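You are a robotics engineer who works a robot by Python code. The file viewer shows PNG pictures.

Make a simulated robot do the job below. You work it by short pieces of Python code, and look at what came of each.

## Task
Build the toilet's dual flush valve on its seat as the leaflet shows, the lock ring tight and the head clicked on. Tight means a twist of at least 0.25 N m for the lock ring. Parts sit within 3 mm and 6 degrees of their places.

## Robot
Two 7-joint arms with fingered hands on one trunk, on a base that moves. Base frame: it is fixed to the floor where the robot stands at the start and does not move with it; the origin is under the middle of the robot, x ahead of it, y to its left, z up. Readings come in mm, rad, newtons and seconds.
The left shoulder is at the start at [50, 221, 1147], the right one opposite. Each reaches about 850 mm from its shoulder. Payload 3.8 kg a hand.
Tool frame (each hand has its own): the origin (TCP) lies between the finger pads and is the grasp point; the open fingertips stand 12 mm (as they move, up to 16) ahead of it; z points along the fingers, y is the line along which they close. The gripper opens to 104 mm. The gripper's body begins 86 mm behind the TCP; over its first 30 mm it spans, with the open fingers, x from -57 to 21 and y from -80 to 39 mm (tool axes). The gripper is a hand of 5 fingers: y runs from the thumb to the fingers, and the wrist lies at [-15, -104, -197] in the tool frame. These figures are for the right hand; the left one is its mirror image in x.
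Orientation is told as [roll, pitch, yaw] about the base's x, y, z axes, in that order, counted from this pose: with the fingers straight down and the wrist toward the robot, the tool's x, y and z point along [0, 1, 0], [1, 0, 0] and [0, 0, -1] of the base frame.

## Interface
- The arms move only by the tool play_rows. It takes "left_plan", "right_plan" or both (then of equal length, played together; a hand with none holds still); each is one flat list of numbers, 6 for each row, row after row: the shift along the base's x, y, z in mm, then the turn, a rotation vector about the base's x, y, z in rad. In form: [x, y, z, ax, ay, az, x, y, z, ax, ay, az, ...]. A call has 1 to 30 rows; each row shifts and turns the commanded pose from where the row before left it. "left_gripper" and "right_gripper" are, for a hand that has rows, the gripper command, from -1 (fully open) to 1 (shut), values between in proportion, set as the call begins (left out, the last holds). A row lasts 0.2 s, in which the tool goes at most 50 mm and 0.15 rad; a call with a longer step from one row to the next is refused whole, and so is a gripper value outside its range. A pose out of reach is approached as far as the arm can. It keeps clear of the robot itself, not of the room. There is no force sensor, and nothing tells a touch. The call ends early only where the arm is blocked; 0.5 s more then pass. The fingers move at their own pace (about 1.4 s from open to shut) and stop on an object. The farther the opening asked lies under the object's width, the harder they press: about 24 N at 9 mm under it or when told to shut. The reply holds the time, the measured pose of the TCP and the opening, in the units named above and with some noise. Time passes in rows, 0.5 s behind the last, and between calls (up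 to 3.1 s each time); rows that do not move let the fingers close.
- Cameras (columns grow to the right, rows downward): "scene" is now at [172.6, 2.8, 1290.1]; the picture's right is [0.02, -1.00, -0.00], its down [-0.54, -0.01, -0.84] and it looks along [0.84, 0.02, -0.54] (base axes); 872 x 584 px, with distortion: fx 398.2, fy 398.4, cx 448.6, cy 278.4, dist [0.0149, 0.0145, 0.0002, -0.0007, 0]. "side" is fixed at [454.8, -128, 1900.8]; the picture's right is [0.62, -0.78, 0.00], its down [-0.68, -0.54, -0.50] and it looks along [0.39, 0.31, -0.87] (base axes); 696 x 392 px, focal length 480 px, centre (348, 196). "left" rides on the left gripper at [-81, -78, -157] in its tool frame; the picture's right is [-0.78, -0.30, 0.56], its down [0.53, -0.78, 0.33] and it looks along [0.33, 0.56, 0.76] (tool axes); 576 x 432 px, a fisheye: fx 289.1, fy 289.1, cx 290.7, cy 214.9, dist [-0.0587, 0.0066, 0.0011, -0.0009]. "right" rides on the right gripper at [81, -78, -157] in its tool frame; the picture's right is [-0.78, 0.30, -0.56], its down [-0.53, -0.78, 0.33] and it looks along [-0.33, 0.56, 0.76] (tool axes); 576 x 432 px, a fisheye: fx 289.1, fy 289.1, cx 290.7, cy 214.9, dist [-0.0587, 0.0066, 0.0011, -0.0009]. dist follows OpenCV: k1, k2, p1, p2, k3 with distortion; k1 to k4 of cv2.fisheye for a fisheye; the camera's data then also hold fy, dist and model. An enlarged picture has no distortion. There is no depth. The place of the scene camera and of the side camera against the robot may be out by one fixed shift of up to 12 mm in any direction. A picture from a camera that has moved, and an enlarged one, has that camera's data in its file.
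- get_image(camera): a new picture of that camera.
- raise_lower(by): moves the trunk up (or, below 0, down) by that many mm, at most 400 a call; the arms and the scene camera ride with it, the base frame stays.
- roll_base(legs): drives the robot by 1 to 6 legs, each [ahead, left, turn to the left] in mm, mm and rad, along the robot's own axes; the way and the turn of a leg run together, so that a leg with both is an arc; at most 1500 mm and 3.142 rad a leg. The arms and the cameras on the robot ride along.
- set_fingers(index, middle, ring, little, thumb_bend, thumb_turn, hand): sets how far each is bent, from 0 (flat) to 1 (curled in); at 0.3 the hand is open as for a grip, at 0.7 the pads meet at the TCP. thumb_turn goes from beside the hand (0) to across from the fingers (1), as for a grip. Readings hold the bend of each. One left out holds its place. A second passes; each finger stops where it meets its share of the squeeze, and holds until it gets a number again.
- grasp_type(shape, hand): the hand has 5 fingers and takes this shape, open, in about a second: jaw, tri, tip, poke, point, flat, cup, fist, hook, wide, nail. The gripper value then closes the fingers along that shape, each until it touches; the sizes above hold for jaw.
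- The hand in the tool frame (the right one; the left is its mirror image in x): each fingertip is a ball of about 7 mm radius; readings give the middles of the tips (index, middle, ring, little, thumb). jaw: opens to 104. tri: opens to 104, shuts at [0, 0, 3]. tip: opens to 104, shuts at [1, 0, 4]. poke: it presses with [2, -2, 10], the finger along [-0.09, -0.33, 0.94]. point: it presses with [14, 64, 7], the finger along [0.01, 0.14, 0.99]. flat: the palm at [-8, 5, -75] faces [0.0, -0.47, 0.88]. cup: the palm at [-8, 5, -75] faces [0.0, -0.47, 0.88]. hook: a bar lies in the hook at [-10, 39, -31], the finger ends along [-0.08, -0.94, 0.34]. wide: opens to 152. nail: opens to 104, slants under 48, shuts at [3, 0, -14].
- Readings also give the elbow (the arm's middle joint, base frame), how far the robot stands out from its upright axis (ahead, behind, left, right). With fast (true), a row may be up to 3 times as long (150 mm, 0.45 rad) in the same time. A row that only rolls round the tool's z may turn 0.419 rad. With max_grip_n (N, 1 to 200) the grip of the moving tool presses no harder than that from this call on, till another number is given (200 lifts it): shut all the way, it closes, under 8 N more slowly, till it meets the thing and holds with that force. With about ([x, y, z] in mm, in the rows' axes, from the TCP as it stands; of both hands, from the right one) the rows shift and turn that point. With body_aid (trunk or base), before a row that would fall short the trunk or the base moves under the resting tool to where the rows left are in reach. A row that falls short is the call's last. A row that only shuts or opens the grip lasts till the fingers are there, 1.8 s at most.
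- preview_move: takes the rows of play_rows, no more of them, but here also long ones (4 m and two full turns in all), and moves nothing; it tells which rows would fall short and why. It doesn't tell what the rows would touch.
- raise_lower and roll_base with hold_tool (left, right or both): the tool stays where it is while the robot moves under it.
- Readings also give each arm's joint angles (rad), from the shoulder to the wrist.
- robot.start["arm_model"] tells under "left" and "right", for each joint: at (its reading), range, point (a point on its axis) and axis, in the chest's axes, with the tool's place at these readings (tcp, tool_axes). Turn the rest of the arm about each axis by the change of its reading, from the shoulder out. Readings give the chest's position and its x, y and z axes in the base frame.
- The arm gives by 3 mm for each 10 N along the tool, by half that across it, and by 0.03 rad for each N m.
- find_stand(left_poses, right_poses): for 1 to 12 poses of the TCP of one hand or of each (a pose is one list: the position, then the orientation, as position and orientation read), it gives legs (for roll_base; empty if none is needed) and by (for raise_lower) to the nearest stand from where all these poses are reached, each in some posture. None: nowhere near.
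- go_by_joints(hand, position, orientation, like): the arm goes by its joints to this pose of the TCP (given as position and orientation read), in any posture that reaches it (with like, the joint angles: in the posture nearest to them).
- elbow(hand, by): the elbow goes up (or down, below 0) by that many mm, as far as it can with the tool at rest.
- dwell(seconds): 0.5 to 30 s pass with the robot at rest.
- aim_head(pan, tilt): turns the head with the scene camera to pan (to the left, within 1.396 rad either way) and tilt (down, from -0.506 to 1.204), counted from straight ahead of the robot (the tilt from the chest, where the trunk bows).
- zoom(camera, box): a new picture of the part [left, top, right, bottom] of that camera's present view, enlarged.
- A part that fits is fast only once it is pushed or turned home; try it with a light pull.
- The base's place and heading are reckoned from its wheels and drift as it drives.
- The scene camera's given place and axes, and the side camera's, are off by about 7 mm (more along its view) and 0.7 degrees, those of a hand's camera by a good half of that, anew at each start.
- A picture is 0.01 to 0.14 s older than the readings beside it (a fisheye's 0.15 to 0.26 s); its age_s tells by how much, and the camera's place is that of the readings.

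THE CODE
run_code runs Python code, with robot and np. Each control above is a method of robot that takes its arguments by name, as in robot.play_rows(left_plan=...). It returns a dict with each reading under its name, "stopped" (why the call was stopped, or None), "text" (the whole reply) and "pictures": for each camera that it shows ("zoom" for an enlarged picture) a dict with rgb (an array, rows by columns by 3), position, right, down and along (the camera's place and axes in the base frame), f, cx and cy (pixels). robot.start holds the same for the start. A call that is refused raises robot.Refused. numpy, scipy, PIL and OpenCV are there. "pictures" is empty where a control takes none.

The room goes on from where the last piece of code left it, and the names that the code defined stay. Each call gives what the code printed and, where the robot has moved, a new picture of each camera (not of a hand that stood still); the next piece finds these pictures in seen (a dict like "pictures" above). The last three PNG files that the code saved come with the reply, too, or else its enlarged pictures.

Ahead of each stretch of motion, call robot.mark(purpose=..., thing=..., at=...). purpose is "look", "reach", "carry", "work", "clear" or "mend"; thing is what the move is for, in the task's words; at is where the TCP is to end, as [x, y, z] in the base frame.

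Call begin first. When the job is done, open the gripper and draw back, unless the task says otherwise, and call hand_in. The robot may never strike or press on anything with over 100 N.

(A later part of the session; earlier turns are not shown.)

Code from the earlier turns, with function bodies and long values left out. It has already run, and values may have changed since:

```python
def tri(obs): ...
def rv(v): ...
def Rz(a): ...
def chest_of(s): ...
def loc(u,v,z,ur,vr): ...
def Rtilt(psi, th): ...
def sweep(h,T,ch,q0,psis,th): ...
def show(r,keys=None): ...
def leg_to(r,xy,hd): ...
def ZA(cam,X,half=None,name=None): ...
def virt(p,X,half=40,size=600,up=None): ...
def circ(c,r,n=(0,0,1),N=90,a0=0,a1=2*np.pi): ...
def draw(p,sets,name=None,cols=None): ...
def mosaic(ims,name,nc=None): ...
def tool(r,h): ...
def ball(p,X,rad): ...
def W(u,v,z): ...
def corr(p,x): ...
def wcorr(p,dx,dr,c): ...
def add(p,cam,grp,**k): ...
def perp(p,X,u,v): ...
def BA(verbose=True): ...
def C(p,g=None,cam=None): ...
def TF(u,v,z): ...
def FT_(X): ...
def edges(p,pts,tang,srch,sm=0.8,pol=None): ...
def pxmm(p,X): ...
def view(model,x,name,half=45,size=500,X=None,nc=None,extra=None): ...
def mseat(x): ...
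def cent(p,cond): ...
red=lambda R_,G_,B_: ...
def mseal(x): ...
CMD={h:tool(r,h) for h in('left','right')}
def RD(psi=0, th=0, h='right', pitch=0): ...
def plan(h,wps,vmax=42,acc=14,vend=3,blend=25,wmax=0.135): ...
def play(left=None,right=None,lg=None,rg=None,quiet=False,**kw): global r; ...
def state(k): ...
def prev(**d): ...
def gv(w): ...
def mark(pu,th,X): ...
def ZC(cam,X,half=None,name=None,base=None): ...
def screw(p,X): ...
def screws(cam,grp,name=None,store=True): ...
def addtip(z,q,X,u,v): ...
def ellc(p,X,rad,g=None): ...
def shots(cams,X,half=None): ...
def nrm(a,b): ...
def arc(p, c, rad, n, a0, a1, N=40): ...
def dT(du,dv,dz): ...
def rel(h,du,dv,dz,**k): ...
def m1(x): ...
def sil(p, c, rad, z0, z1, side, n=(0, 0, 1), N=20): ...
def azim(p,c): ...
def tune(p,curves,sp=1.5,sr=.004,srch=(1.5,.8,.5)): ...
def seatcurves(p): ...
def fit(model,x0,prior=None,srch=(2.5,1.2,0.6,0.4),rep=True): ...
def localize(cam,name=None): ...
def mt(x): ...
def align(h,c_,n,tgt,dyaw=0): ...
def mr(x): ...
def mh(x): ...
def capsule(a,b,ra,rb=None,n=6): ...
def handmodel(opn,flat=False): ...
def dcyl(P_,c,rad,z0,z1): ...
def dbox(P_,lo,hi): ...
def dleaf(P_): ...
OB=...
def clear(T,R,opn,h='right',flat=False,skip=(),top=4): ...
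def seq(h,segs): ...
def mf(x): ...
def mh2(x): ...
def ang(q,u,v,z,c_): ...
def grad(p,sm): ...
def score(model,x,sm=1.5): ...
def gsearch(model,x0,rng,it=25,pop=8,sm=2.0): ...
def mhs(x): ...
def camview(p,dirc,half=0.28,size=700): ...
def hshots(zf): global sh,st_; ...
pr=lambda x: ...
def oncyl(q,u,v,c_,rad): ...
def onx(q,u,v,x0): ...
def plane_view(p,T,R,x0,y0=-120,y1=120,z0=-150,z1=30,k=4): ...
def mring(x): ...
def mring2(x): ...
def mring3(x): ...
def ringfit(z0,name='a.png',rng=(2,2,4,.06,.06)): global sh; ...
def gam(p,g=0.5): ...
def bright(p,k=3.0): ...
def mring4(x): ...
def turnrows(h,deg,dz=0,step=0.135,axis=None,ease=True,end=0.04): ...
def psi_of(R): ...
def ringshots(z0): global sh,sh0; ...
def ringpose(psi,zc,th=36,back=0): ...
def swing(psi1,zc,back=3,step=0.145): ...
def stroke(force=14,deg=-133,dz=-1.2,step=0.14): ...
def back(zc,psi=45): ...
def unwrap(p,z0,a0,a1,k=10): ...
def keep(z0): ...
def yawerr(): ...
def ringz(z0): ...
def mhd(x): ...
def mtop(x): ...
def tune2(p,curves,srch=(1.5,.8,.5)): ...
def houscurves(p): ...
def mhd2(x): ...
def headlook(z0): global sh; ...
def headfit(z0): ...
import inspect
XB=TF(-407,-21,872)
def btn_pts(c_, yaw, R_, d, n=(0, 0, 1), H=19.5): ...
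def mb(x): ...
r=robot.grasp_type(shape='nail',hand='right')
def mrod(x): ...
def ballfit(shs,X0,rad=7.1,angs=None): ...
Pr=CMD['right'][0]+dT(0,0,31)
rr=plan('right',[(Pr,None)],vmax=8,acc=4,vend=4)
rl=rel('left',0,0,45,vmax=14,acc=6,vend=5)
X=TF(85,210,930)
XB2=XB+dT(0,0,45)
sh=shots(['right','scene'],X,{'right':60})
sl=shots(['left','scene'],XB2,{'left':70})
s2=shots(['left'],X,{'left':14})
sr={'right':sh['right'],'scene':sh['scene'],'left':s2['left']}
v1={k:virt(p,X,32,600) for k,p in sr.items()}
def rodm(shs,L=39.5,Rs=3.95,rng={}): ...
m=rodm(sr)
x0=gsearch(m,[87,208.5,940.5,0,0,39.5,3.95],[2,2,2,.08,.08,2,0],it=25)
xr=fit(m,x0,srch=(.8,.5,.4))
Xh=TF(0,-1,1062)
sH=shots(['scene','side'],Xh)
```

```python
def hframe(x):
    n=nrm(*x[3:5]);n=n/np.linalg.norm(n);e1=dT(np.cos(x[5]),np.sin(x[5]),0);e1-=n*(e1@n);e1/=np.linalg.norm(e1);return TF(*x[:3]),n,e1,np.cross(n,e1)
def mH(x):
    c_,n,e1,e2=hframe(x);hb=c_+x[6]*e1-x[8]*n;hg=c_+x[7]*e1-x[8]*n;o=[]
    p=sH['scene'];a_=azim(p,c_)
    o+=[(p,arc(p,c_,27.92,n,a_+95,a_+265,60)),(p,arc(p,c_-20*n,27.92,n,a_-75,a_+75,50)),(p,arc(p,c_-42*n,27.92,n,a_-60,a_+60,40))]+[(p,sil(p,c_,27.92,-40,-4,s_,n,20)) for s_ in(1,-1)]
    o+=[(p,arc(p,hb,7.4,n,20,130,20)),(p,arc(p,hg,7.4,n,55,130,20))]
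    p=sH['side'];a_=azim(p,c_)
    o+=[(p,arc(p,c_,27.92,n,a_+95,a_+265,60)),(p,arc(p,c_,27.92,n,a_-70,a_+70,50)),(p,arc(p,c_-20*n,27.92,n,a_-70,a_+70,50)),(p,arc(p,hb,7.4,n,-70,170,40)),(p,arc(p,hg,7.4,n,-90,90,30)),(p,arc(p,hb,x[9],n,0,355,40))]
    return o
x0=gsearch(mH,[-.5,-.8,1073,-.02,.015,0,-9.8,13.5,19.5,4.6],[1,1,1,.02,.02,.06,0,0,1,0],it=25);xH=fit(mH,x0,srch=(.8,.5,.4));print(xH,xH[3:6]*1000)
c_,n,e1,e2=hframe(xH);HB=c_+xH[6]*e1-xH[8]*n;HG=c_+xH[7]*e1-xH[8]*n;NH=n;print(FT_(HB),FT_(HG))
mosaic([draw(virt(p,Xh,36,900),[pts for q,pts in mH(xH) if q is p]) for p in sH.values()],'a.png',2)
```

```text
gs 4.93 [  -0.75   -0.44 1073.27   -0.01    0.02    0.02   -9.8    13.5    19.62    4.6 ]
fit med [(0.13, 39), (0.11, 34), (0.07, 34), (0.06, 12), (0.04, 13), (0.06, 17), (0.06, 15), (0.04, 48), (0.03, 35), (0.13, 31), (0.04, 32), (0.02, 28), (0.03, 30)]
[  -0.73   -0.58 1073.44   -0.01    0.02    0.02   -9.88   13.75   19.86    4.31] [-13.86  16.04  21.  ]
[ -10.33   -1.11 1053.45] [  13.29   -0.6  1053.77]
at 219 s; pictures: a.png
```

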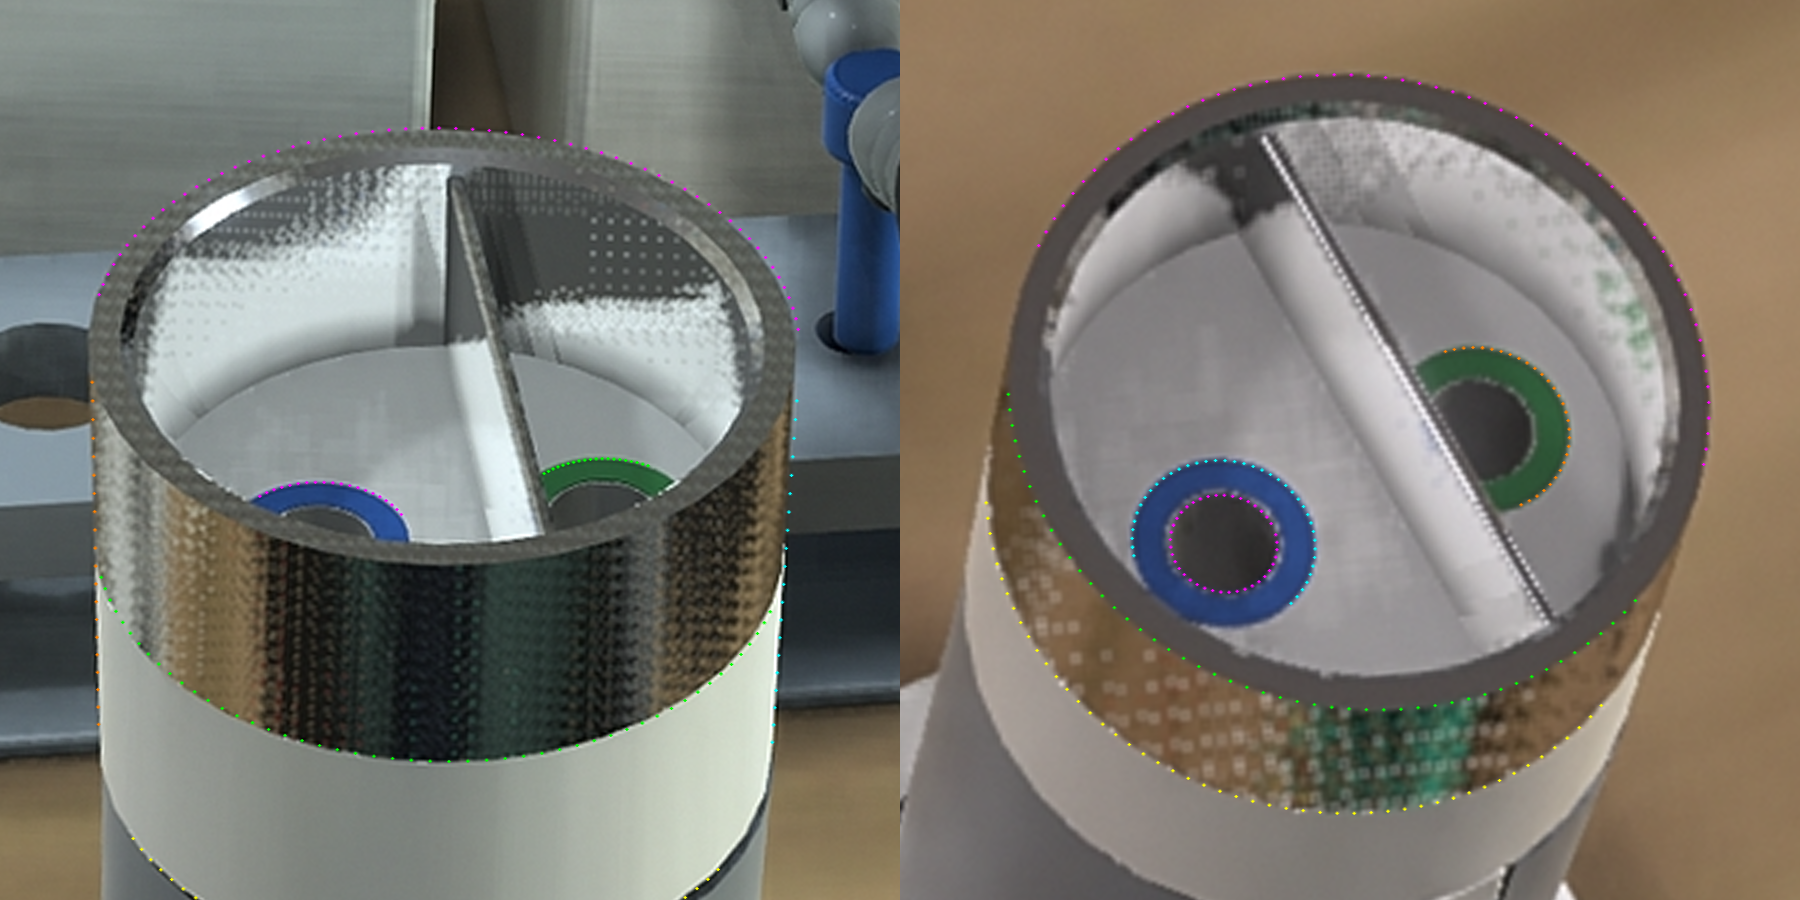

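```python
def align2(h,c_,n,tgt,nt,dyaw=0):
    n=np.array(n,float)/np.linalg.norm(n);nt=np.array(nt,float)/np.linalg.norm(nt);ax=np.cross(n,nt);Rc=rv(nt*dyaw)@rv(ax*np.arcsin(min(1,np.linalg.norm(ax)))/(np.linalg.norm(ax)+1e-12))
    return tgt+Rc@(CMD[h][0]-c_),Rc@CMD[h][1]
LR=39.4
n_=nrm(*xr[3:5]);n_=n_/np.linalg.norm(n_);tip=TF(*xr[:3])-LR*n_
P1,R1=align2('right',tip,n_,HB+6*NH,NH);print(FT_(P1))
rr=seq('right',[([(CMD['right'][0]+dT(0,-3,30),None),(TF(55,120,1085),R1),(P1+dT(0,0,48),None),(P1,None)],dict(vmax=32,acc=6,vend=2,blend=30))])
rl=plan('left',[(TF(-380,-15,1010),None),(TF(-150,25,1100),RD(-85,h='left'))],vmax=30,acc=8,blend=60)
print(len(rr),len(rl));prev(right=rr);prev(left=rl)
pp=CMD['right'][0]+np.cumsum(rr[:,:3],0);print(np.round([FT_(p) for p in pp]))
```

```text
[  -9.55    1.75 1080.71]
18 16
every row is in reach
right fingertips at the last pose, as now bent (base frame): [[842.0, -1.0, 1096.0], [848.0, -19.0, 1141.0], [861.0, -28.0, 1148.0], [872.0, -34.0, 1153.0], [832.0, -22.0, 1097.0]]
every row is in reach
left fingertips at the last pose, as now bent (base frame): [[745.0, 67.0, 1097.0], [753.0, 83.0, 1097.0], [740.0, 108.0, 1164.0], [743.0, 118.0, 1169.0], [714.0, 93.0, 1098.0]]
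[[  86.  210.  926.]
 [  86.  209.  936.]
 [  86.  206.  950.]
 [  83.  197.  968.]
 [  78.  183.  990.]
 [  72.  167. 1014.]
 [  66.  150. 1039.]
 [  60.  134. 1063.]
 [  52.  115. 1083.]
 [  40.   92. 1095.]
 [  26.   67. 1105.]
 [  12.   42. 1114.]
 [  -1.   17. 1123.]
 [  -8.    4. 1118.]
 [ -10.    2. 1103.]
 [ -10.    2. 1090.]
 [ -10.    2. 1083.]
 [ -10.    2. 1081.]]
at 219 s; pictures: scene, side
```

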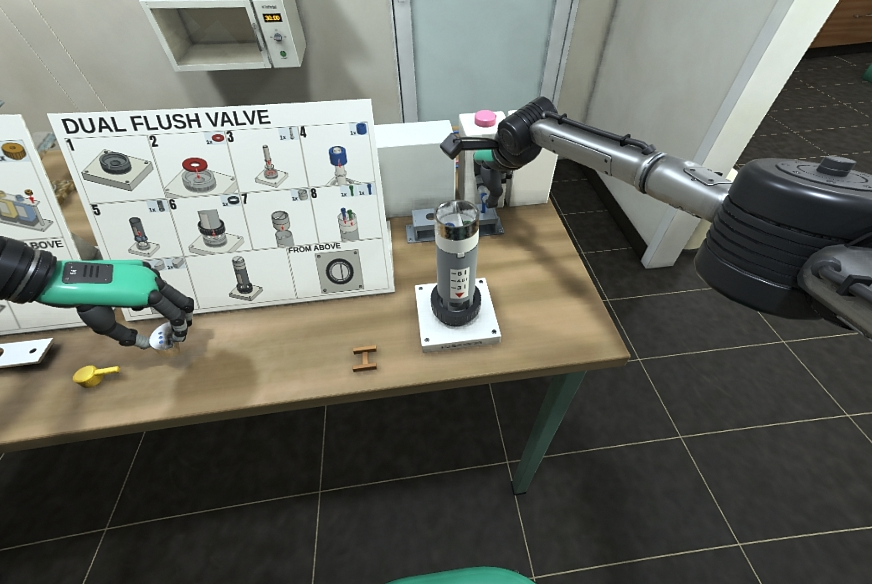

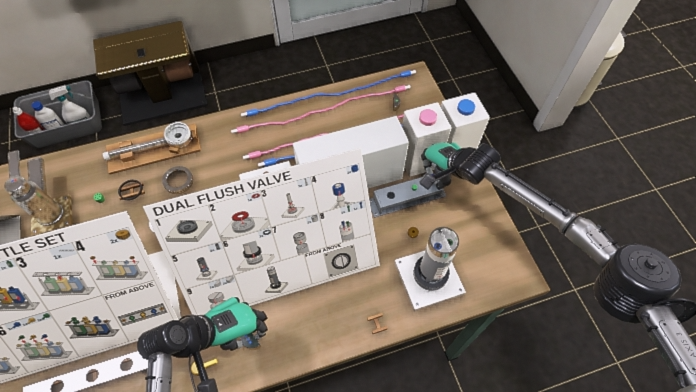

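```python
mark('carry','blue rod',P1)
play(right=rr,left=rl)
X=HB+12*NH
sh=shots(['right','scene','left','side'],X,{'right':50,'left':40})
mosaic([np.clip(virt(p,X,30,700)['rgb']*1.3,0,255).astype(np.uint8) for p in sh.values()],'a.png',2)
```

```text
left at [-150.95   23.01 1100.9 ] cmd [-150.   25. 1100.] rot err [ 0.27 -2.99  4.61] open 23.9 t 224.0
right at [  -8.32    1.39 1083.  ] cmd [  -9.55    1.75 1080.71] rot err [-4.23 -2.01  0.96] open 7.9 t 224.0
FL [-0.6  -1.68] BL [-0.9  -1.49] 
right loc 2 [ 0.28 -0.34  1.29] [-0.04  2.31  1.72] cost 1.3
FL [-0.12 -0.1 ] BL [-0.1   0.19] BR [-0.04 -0.05] 
scene loc 3 [-0.16 -0.28  0.51] [-0.47  0.33 -0.83] cost 0.5
FL [0.22 1.65] BL [0.31 1.38] 
left loc 2 [ 0.38 -0.32 -1.31] [ 0.25  1.59 -0.73] cost 1.0
FL [-0.17 -0.29] BL [-0.1  -0.09] 
side loc 2 [ 0.03 -0.09  0.06] [ 0.09  0.02 -0.03] cost 0.8
at 224 s; pictures: scene, right, left, side, a.png
```

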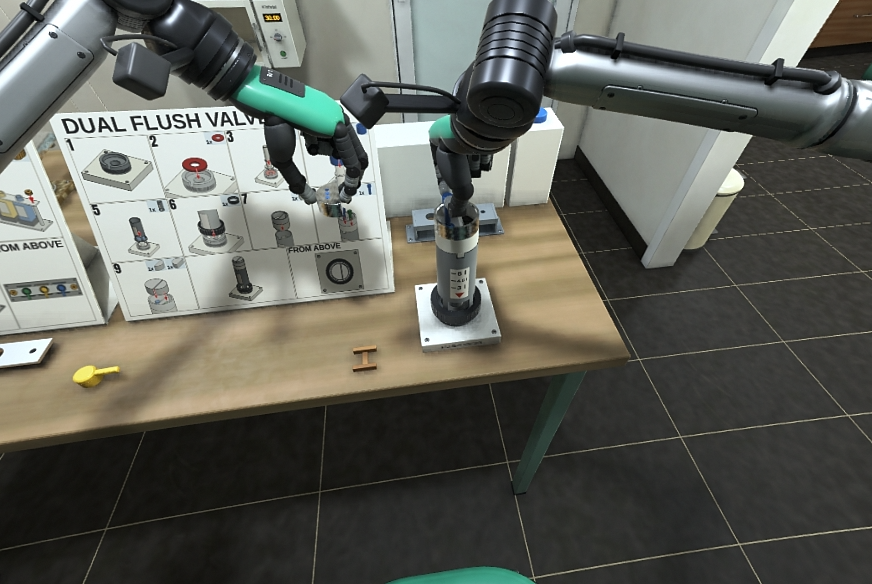

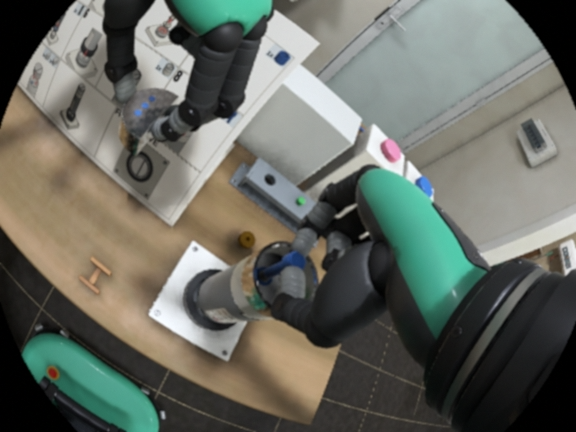

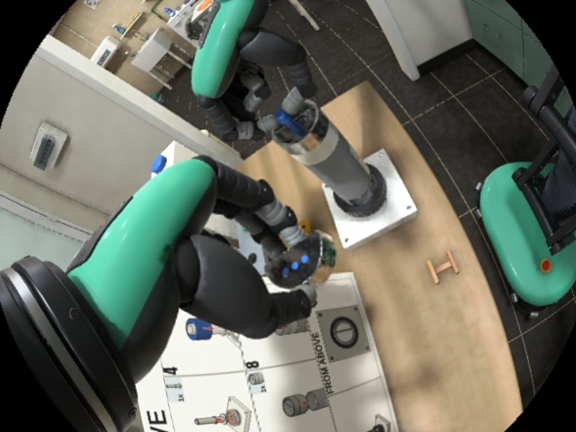

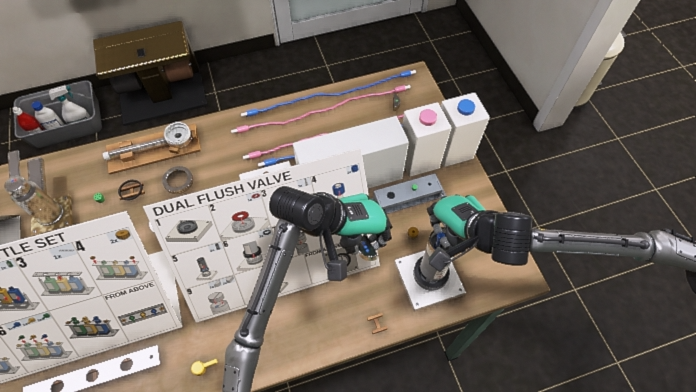

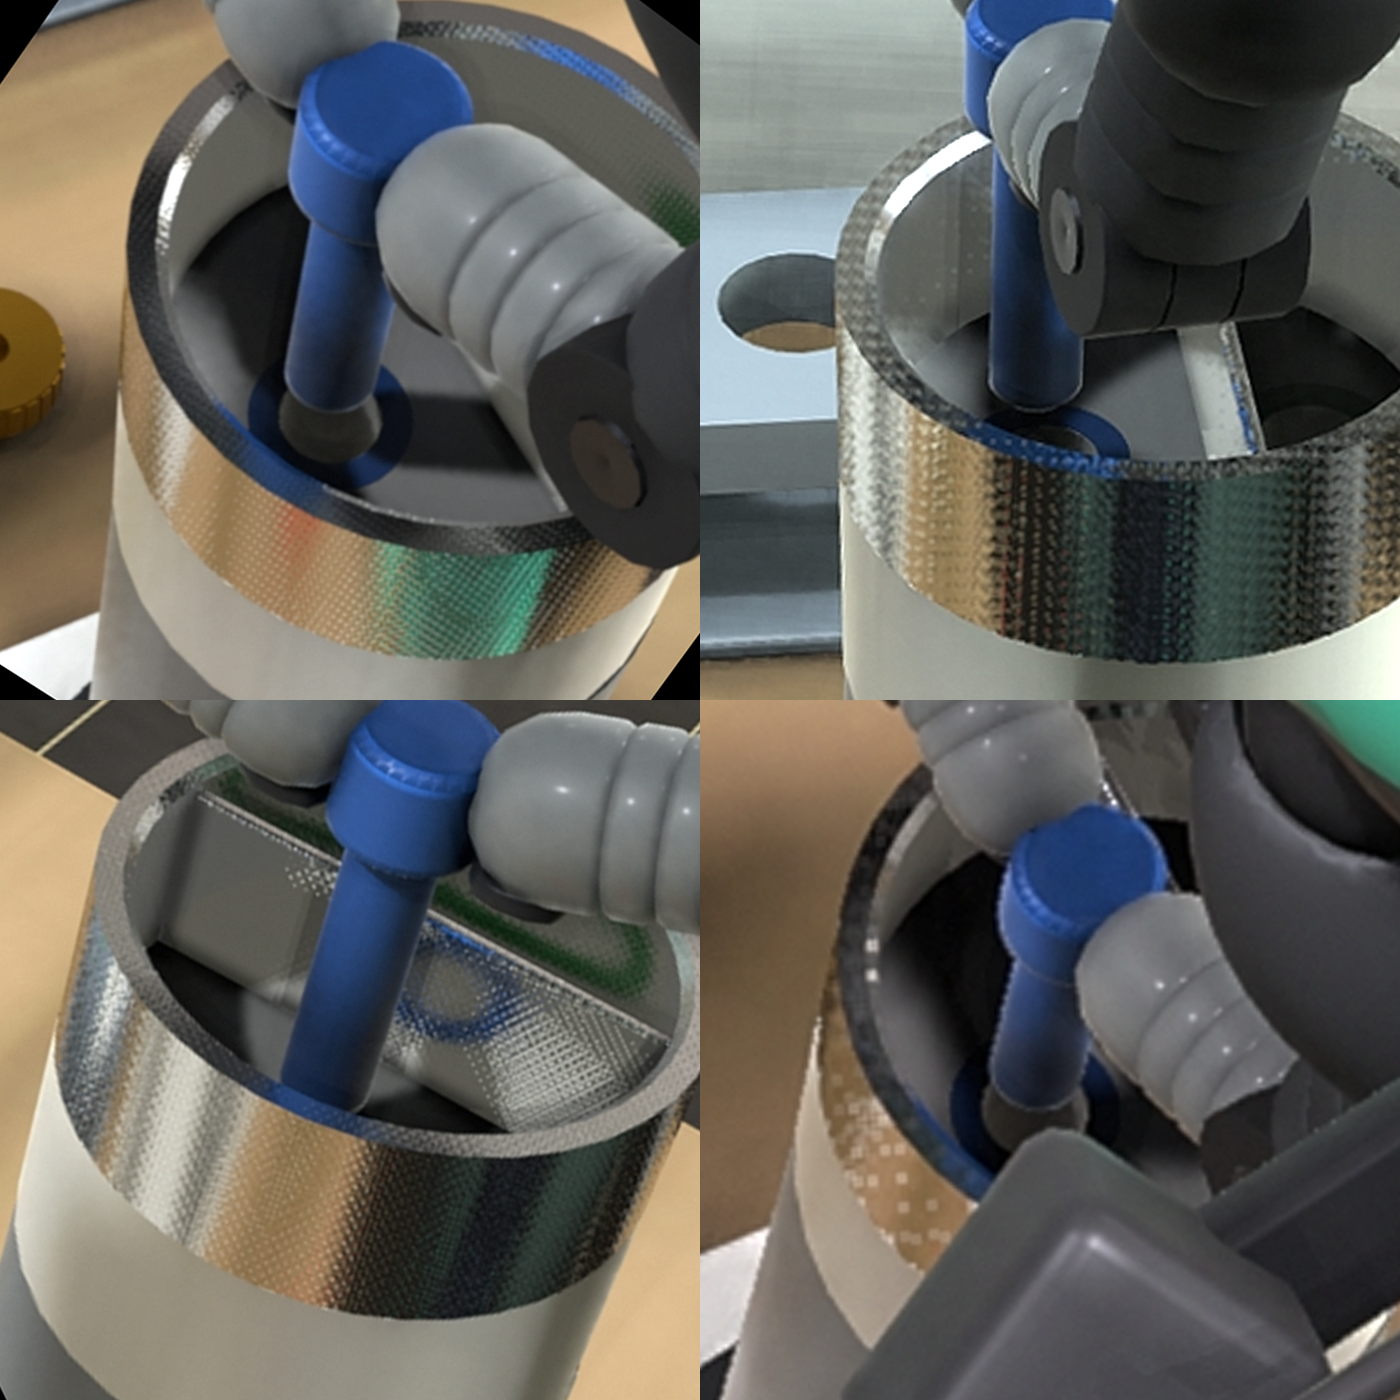

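```python
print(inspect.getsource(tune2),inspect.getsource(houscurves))
cH,nH,e1H,e2H=hframe(xH)
def shiftcam(p,d):
    q=dict(p);q['position']=np.array(p['position'],float)+d[0]*np.array(p['right'])+d[1]*np.array(p['down']);return q
def tuneH(p,sets):
    m=lambda d:[(shiftcam(p,d),s) for s in sets]
    d=gsearch(m,[0,0],[1.5,1.5],it=12);d=fit(m,d,srch=(.6,.4),rep=False);print('  shift',d);return shiftcam(p,d)
def hsets(p,k,hole=None):
    a_=azim(p,cH);S_=[arc(p,cH-20*nH,27.92,nH,a_-70,a_+10,40),sil(p,cH,27.92,-18,-3,-1,nH,15),arc(p,cH-42*nH,27.92,nH,a_-55,a_+10,25)]
    if k!='side':S_+=[arc(p,cH-20*nH,27.92,nH,a_+10,a_+50,20)]
    S_+=[arc(p,cH,27.92,nH,a_-140,a_-95,25)]
    return S_
st={k:tuneH(p,hsets(p,k)) for k,p in sh.items()}
def rodm2(shs,spec,Rs=3.88):
    def m(x):
        o=[];t=TF(*x[:3]);n=nrm(*x[3:5]);n=n/np.linalg.norm(n)
        for k,p in shs.items():
            a_=azim(p,t);s=spec[k]
            for s_,zz in((1,s.get('R')),(-1,s.get('L'))):
                if zz:o+=[(p,sil(p,t,Rs,*zz,s_,n,20))]
            if s.get('tip'):o+=[(p,arc(p,t+.4*n,Rs-.25,n,a_-60,a_+60,15))]
            if s.get('top'):o+=[(p,arc(p,t+(LR-.3)*n,6.1,n,a_+100,a_+180,20))]
            if s.get('head'):o+=[(p,arc(p,t+(LR-9.4)*n,6.4,n,a_-75,a_+0,20))]
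        return o
    return m
m=rodm2(st,dict(right=dict(R=(2,16),L=(2,22),tip=1,top=1,head=1),scene=dict(R=(2,6),L=(2,25),tip=1),left=dict(R=(4,25),L=(8,25),head=1),side=dict(R=(2,12),L=(2,18),top=1,head=1)))
x0=gsearch(m,[-10.5,-1,1060,-.014,.016],[2,2,2.5,.05,.05],it=25);xt=fit(m,x0,srch=(.6,.4,.3));print(xt,xt[3:5]*1000,'hole',FT_(HB))
mosaic([draw(virt(p,X,36,700),[np.vstack([pts for q,pts in m(xt) if q is p]),np.vstack(hsets(p,k)),arc(p,HB,7.4,nH,0,360,60)]) for k,p in st.items()],'a.png',2)
```

```text
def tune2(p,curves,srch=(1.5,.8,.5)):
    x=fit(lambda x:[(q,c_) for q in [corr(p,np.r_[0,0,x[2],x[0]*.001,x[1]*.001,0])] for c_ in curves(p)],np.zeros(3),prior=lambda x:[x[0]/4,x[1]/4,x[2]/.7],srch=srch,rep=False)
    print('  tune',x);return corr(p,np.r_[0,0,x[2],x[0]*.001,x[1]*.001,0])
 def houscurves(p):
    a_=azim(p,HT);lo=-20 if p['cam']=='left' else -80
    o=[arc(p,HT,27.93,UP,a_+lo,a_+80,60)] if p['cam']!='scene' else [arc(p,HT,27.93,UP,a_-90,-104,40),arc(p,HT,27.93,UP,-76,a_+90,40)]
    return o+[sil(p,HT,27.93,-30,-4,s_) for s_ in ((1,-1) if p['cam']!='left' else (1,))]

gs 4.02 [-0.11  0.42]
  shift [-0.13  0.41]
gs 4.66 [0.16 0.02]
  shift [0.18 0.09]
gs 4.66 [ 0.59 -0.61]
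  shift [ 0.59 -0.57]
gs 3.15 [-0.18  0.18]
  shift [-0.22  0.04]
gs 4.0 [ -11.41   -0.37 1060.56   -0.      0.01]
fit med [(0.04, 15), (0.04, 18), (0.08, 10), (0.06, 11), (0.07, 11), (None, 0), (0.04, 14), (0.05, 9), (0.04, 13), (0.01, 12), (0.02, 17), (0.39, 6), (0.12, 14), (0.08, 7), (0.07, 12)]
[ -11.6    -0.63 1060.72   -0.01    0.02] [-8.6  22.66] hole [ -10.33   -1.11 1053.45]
at 224 s; pictures: a.png
```

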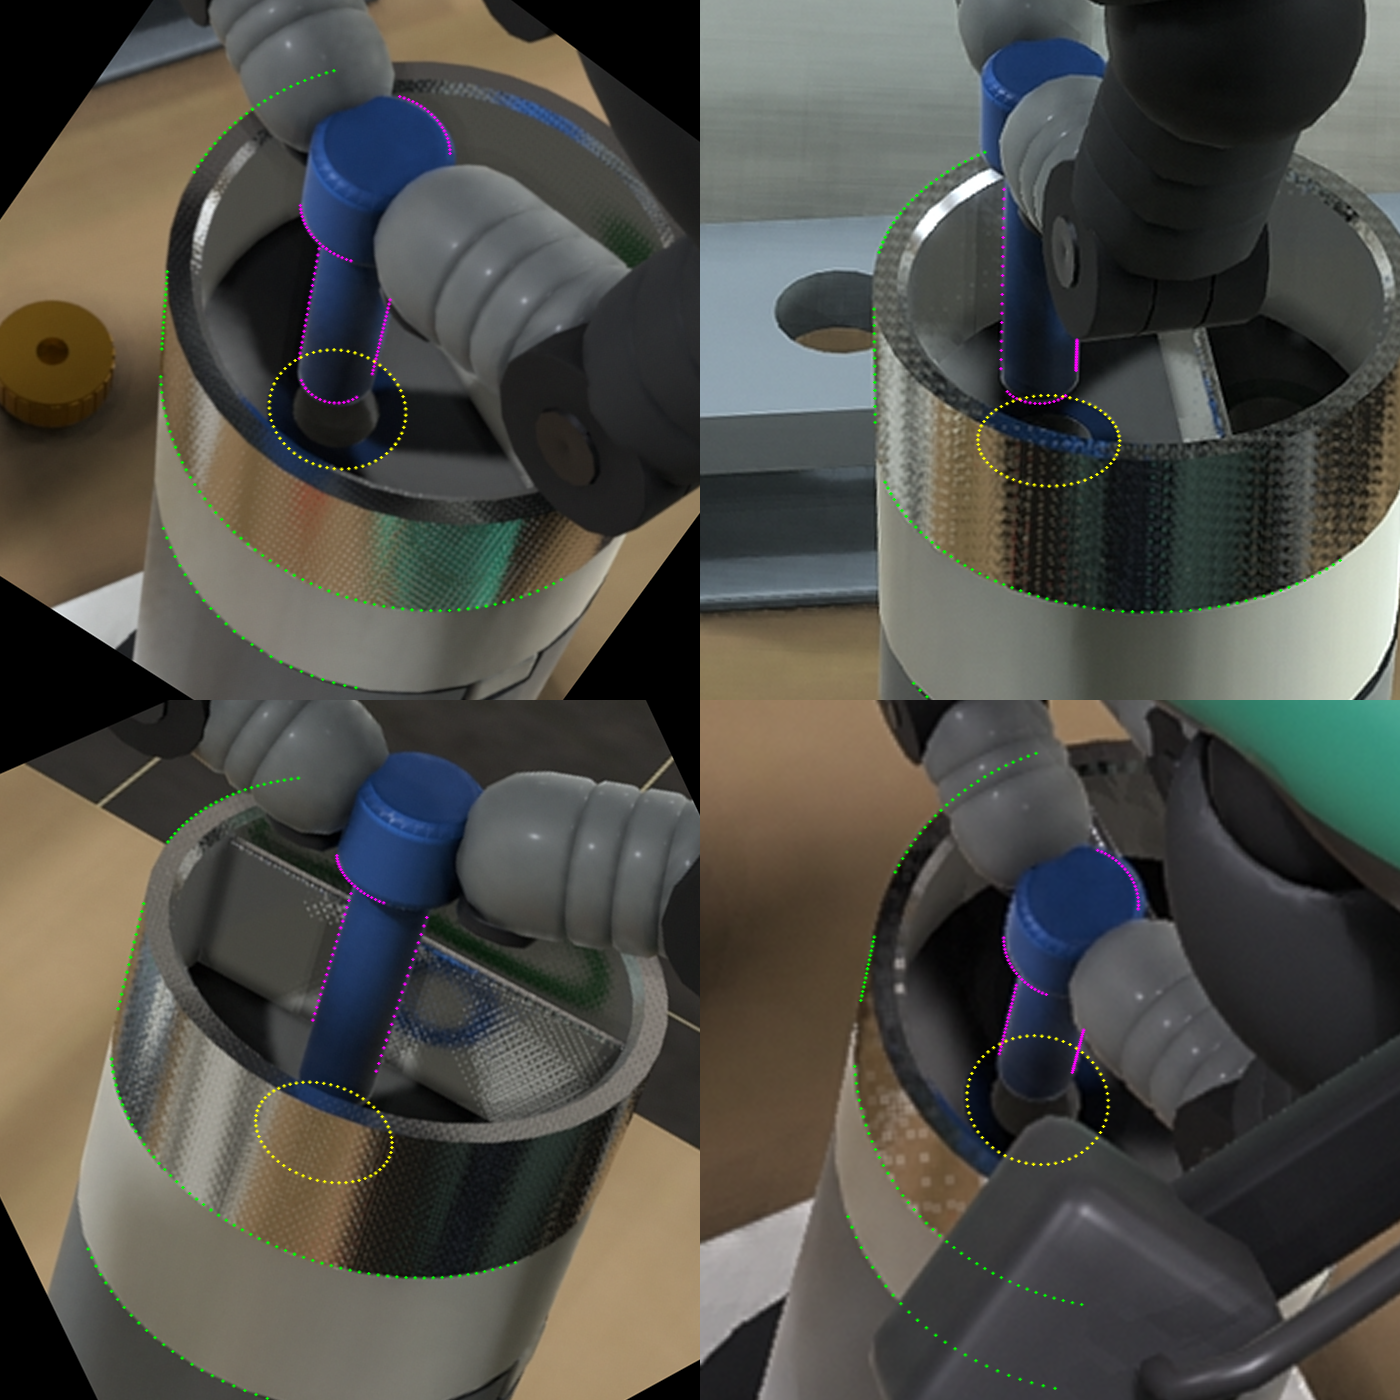

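```python
t_=TF(*xt[:3]);n_=nrm(*xt[3:5])
Pa,Ra=align2('right',t_,n_,HB+4.5*NH,NH);Pb=Pa-12.5*NH
mark('carry','blue rod',Pb)
rr=seq('right',[([(Pa,Ra),(Pb,None)],dict(vmax=2.6,acc=1.5,vend=1.5,blend=1))]);print(len(rr))
play(right=rr)
def rodlook(X,cams=('right','scene','left','side'),half=30):
    global sh
    sh=shots(list(cams),X,{'right':50,'left':40})
    mosaic([np.clip(virt(p,X,half,490)['rgb']*1.3,0,255).astype(np.uint8) for p in sh.values()],'a.png',4)
rodlook(X)
```

```text
8
right at [  -7.04    1.61 1068.2 ] cmd [  -8.28    1.02 1065.47] rot err [-1.71  2.04  0.74] open 7.5 t 225.9
FL [ 0.36 -0.6 ] BL [ 0.24 -0.92] 
right loc 2 [ 0.24 -0.52 -0.53] [0.66 0.63 1.15] cost 0.4
FL [-0.12 -0.14] BL [-0.09  0.15] BR [-0.05 -0.06] 
scene loc 3 [-0.14 -0.31  0.5 ] [-0.48  0.29 -0.75] cost 0.5
FL [0.35 1.64] FR [-1.08  1.23] BL [0.49 1.39] 
left loc 3 [ 0.32  0.33 -1.78] [ 1.22  1.44 -2.26] cost 7.2
FL [-0.18 -0.29] BL [-0.1  -0.09] 
side loc 2 [ 0.03 -0.09  0.06] [ 0.09  0.02 -0.03] cost 0.8
at 226 s; pictures: scene, right, side, a.png
```

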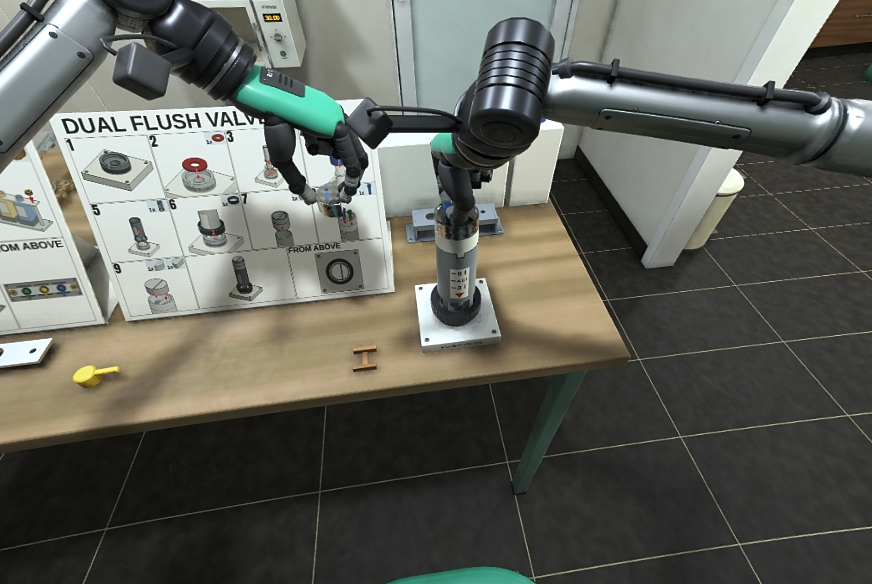

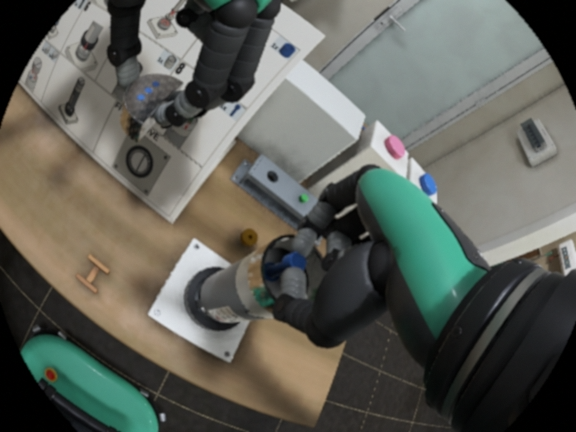

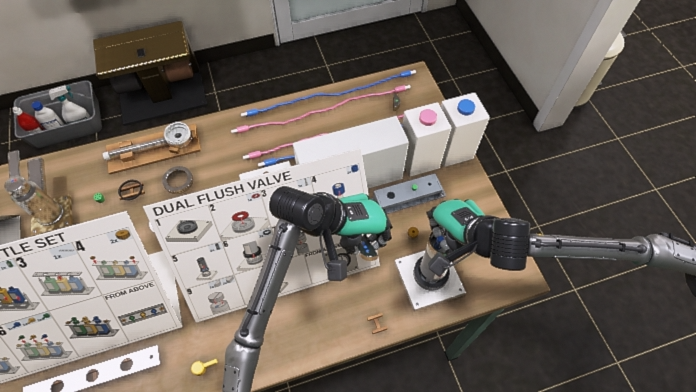

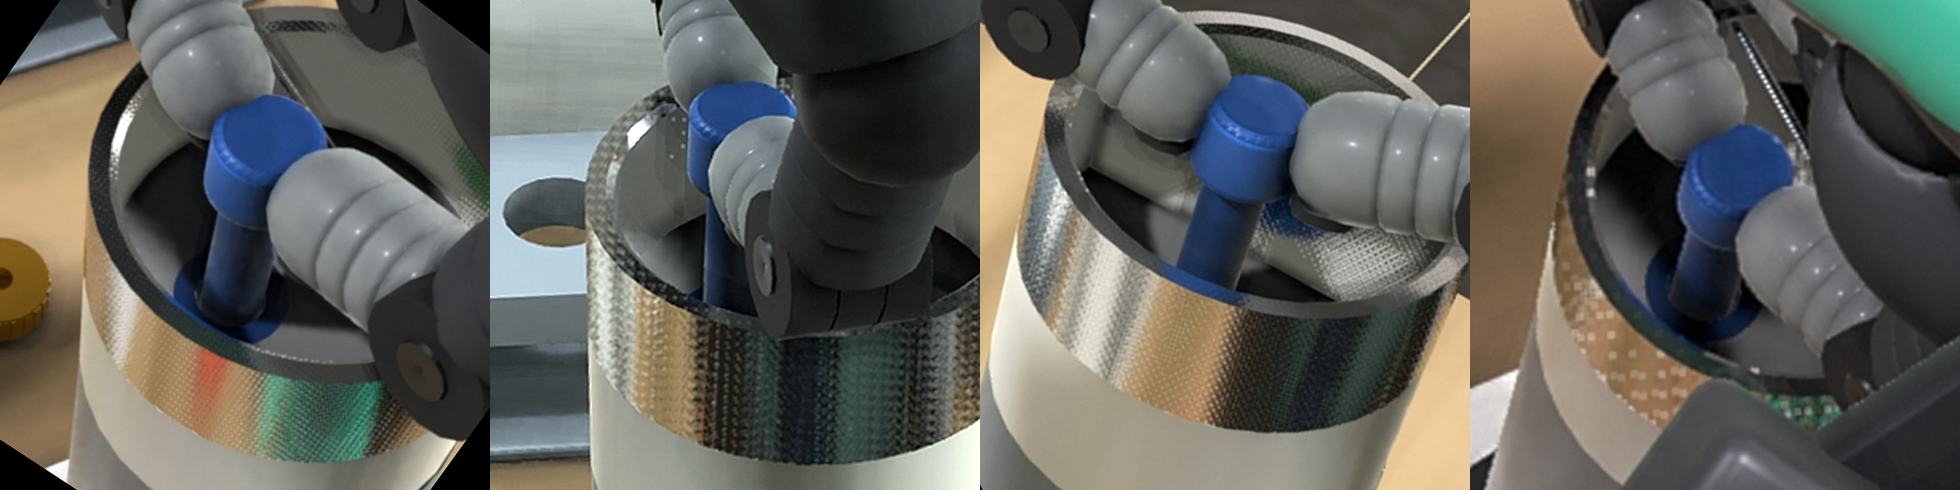

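```python
mark('clear','blue rod',CMD['right'][0])
play(right=np.zeros((1,6)),rg=gv(24))
rodlook(X)
```

```text
right at [  -7.04    1.61 1068.3 ] cmd [  -8.28    1.02 1065.47] rot err [-3.88  3.86  1.78] open 24.5 t 227.4
FL [ 0.54 -0.74] BL [ 0.43 -0.68] 
right loc 2 [-0.19 -0.44  0.39] [0.46 0.27 1.21] cost 0.3
FL [-0.11 -0.13] BL [-0.08  0.16] BR [-0.02 -0.06] 
scene loc 3 [-0.15 -0.29  0.54] [-0.46  0.28 -0.77] cost 0.5
FL [0.3  1.65] FR [-1.13  1.25] BL [0.44 1.37] 
left loc 3 [ 0.29  0.32 -1.88] [ 1.28  1.37 -2.35] cost 7.1
FL [-0.18 -0.28] BL [-0.1  -0.09] 
side loc 2 [ 0.03 -0.09  0.06] [ 0.09  0.02 -0.03] cost 0.8
at 227 s; pictures: scene, right, side, a.png
```

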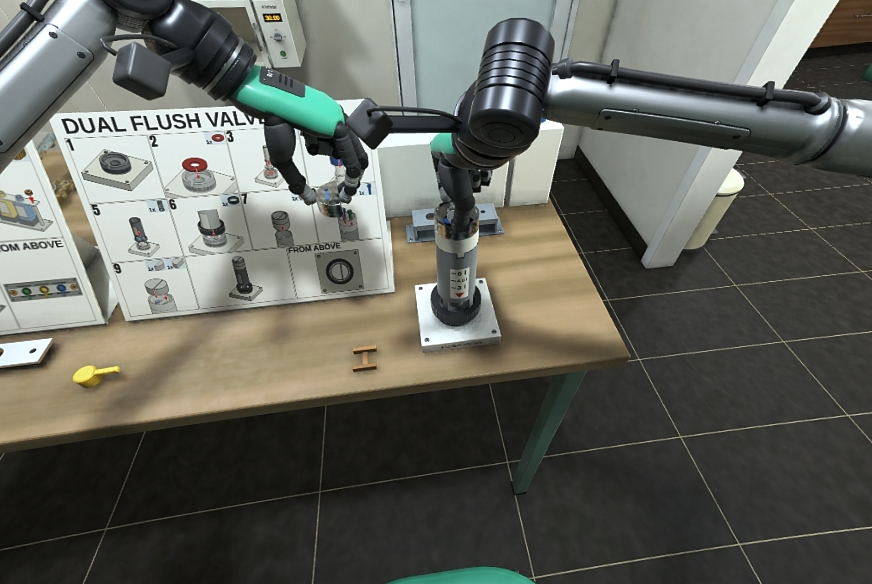

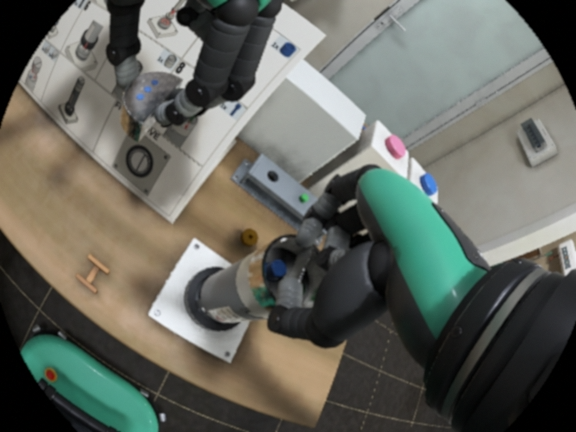

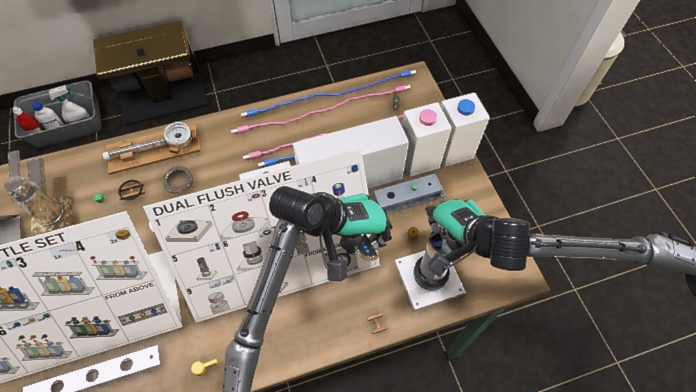

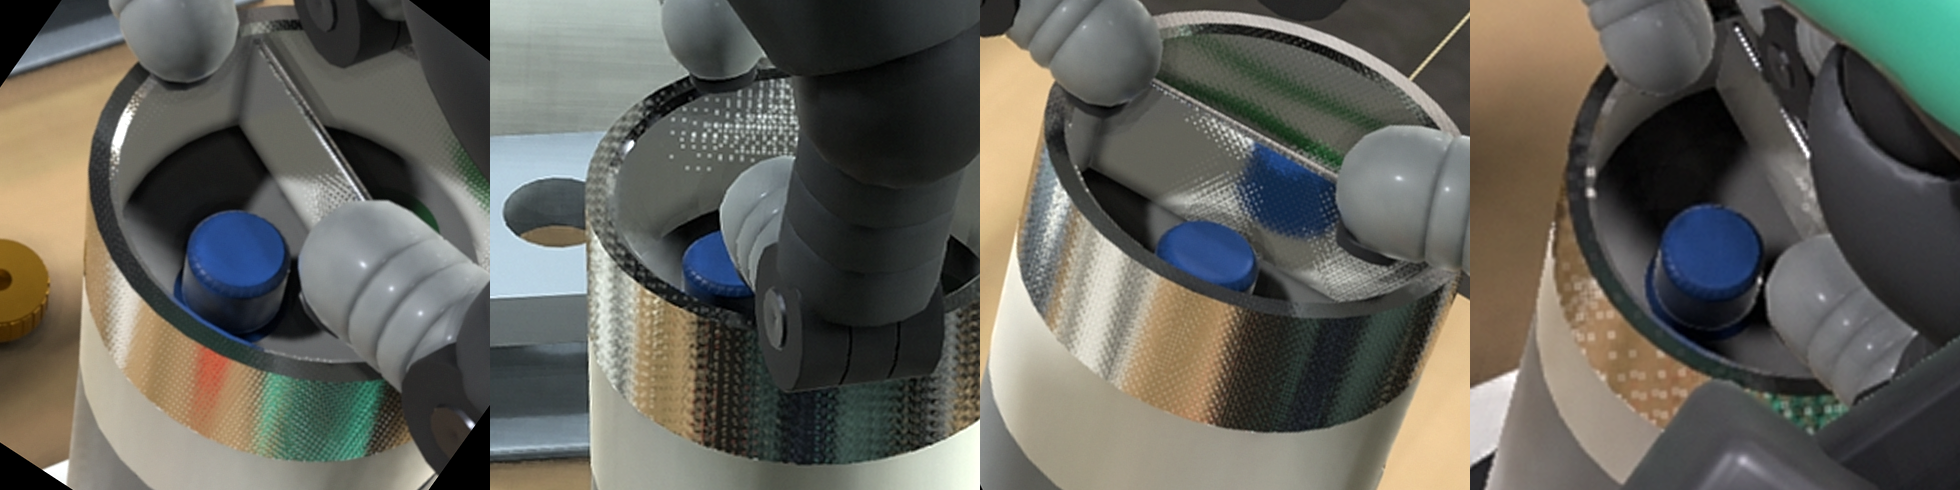

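```python
v1={k:virt(p,X,30,490) for k,p in sh.items()}
Y,e=tri([(v1['right'],238,248),(v1['left'],1208-980,251),(v1['side'],1711-1470,247)]);print('blue rod top',FT_(Y),e)
Pg=TF(46.5,211.2,893.0)
rr=seq('right',[([(CMD['right'][0]+dT(0,0,32),None),(TF(30,110,1085),RD(5)),(TF(46.5,208,975),None),(Pg,None)],dict(vmax=36,acc=7,vend=2,blend=35))])
pp=CMD['right'][0]+np.cumsum(rr[:,:3],0);print(np.round([FT_(p) for p in pp]).tolist())
OB['valve']=lambda P_:max(np.hypot(P_[0],P_[1])-28,P_[2]-1074)
print(sorted([clear(p+dT(0,0,14),RD(5),24,'right',skip=('rack','table','ring','housing'),top=1)[0] for p in pp])[:6])
```

```text
blue rod top [ -10.19    0.53 1062.68] [0.1, 0.5, 0.5]
[[-8.0, 1.0, 1070.0], [-8.0, 1.0, 1082.0], [-6.0, 6.0, 1094.0], [1.0, 27.0, 1094.0], [11.0, 57.0, 1091.0], [23.0, 89.0, 1087.0], [31.0, 118.0, 1073.0], [35.0, 142.0, 1049.0], [39.0, 165.0, 1023.0], [43.0, 188.0, 997.0], [46.0, 204.0, 969.0], [46.0, 209.0, 941.0], [46.0, 210.0, 919.0], [47.0, 211.0, 904.0], [46.0, 211.0, 895.0], [46.0, 211.0, 893.0]]
[(-1, 'thumb', 'valve'), (11, 'index', 'valve'), (11, 'middle', 'box2'), (11, 'middle', 'box2'), (11, 'middle', 'box2'), (12, 'middle', 'box2')]
at 227 s; pictures: none, as the robot has not moved
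```

```python
mark('reach','green rod',Pg)
play(right=rr)
X=TF(45,210,908)
sh=shots(['right','scene','left'],X,{'right':60,'left':24})
v1={k:virt(p,X,32,650) for k,p in sh.items()}
mosaic([np.clip(v['rgb']*1.2,0,255).astype(np.uint8) for v in v1.values()],'a.png',3);print(r['right_fingertips'])
```

```text
right at [ 50.91 209.34 894.8 ] cmd [ 46.5 211.2 893. ] rot err [ 8.8   2.76 -4.18] open 23.0 t 231.1
BL [ 0.38 -0.23] 
right loc 1 [-0.19 -0.3   0.04] [ 0.18 -0.07  0.38] cost 0.1
FL [-0.1  -0.02] FR [-0.09 -0.05] BL [-0.16  0.23] BR [-0.08  0.16] 
scene loc 4 [-0.21 -0.38  0.5 ] [-0.73  0.51 -0.29] cost 0.4
FL [0.32 1.49] FR [-0.02  1.4 ] BL [0.52 1.12] 
left loc 3 [ 0.17 -0.09 -1.73] [ 0.08  1.44 -1.48] cost 1.5
[[1.5, 18.6, -13.2], [-9.1, -3.9, -47.3], [-25.0, -7.1, -56.3], [-35.8, -7.7, -61.9], [2.3, -20.7, -15.2]]
at 231 s; pictures: scene, right, side, a.png
```

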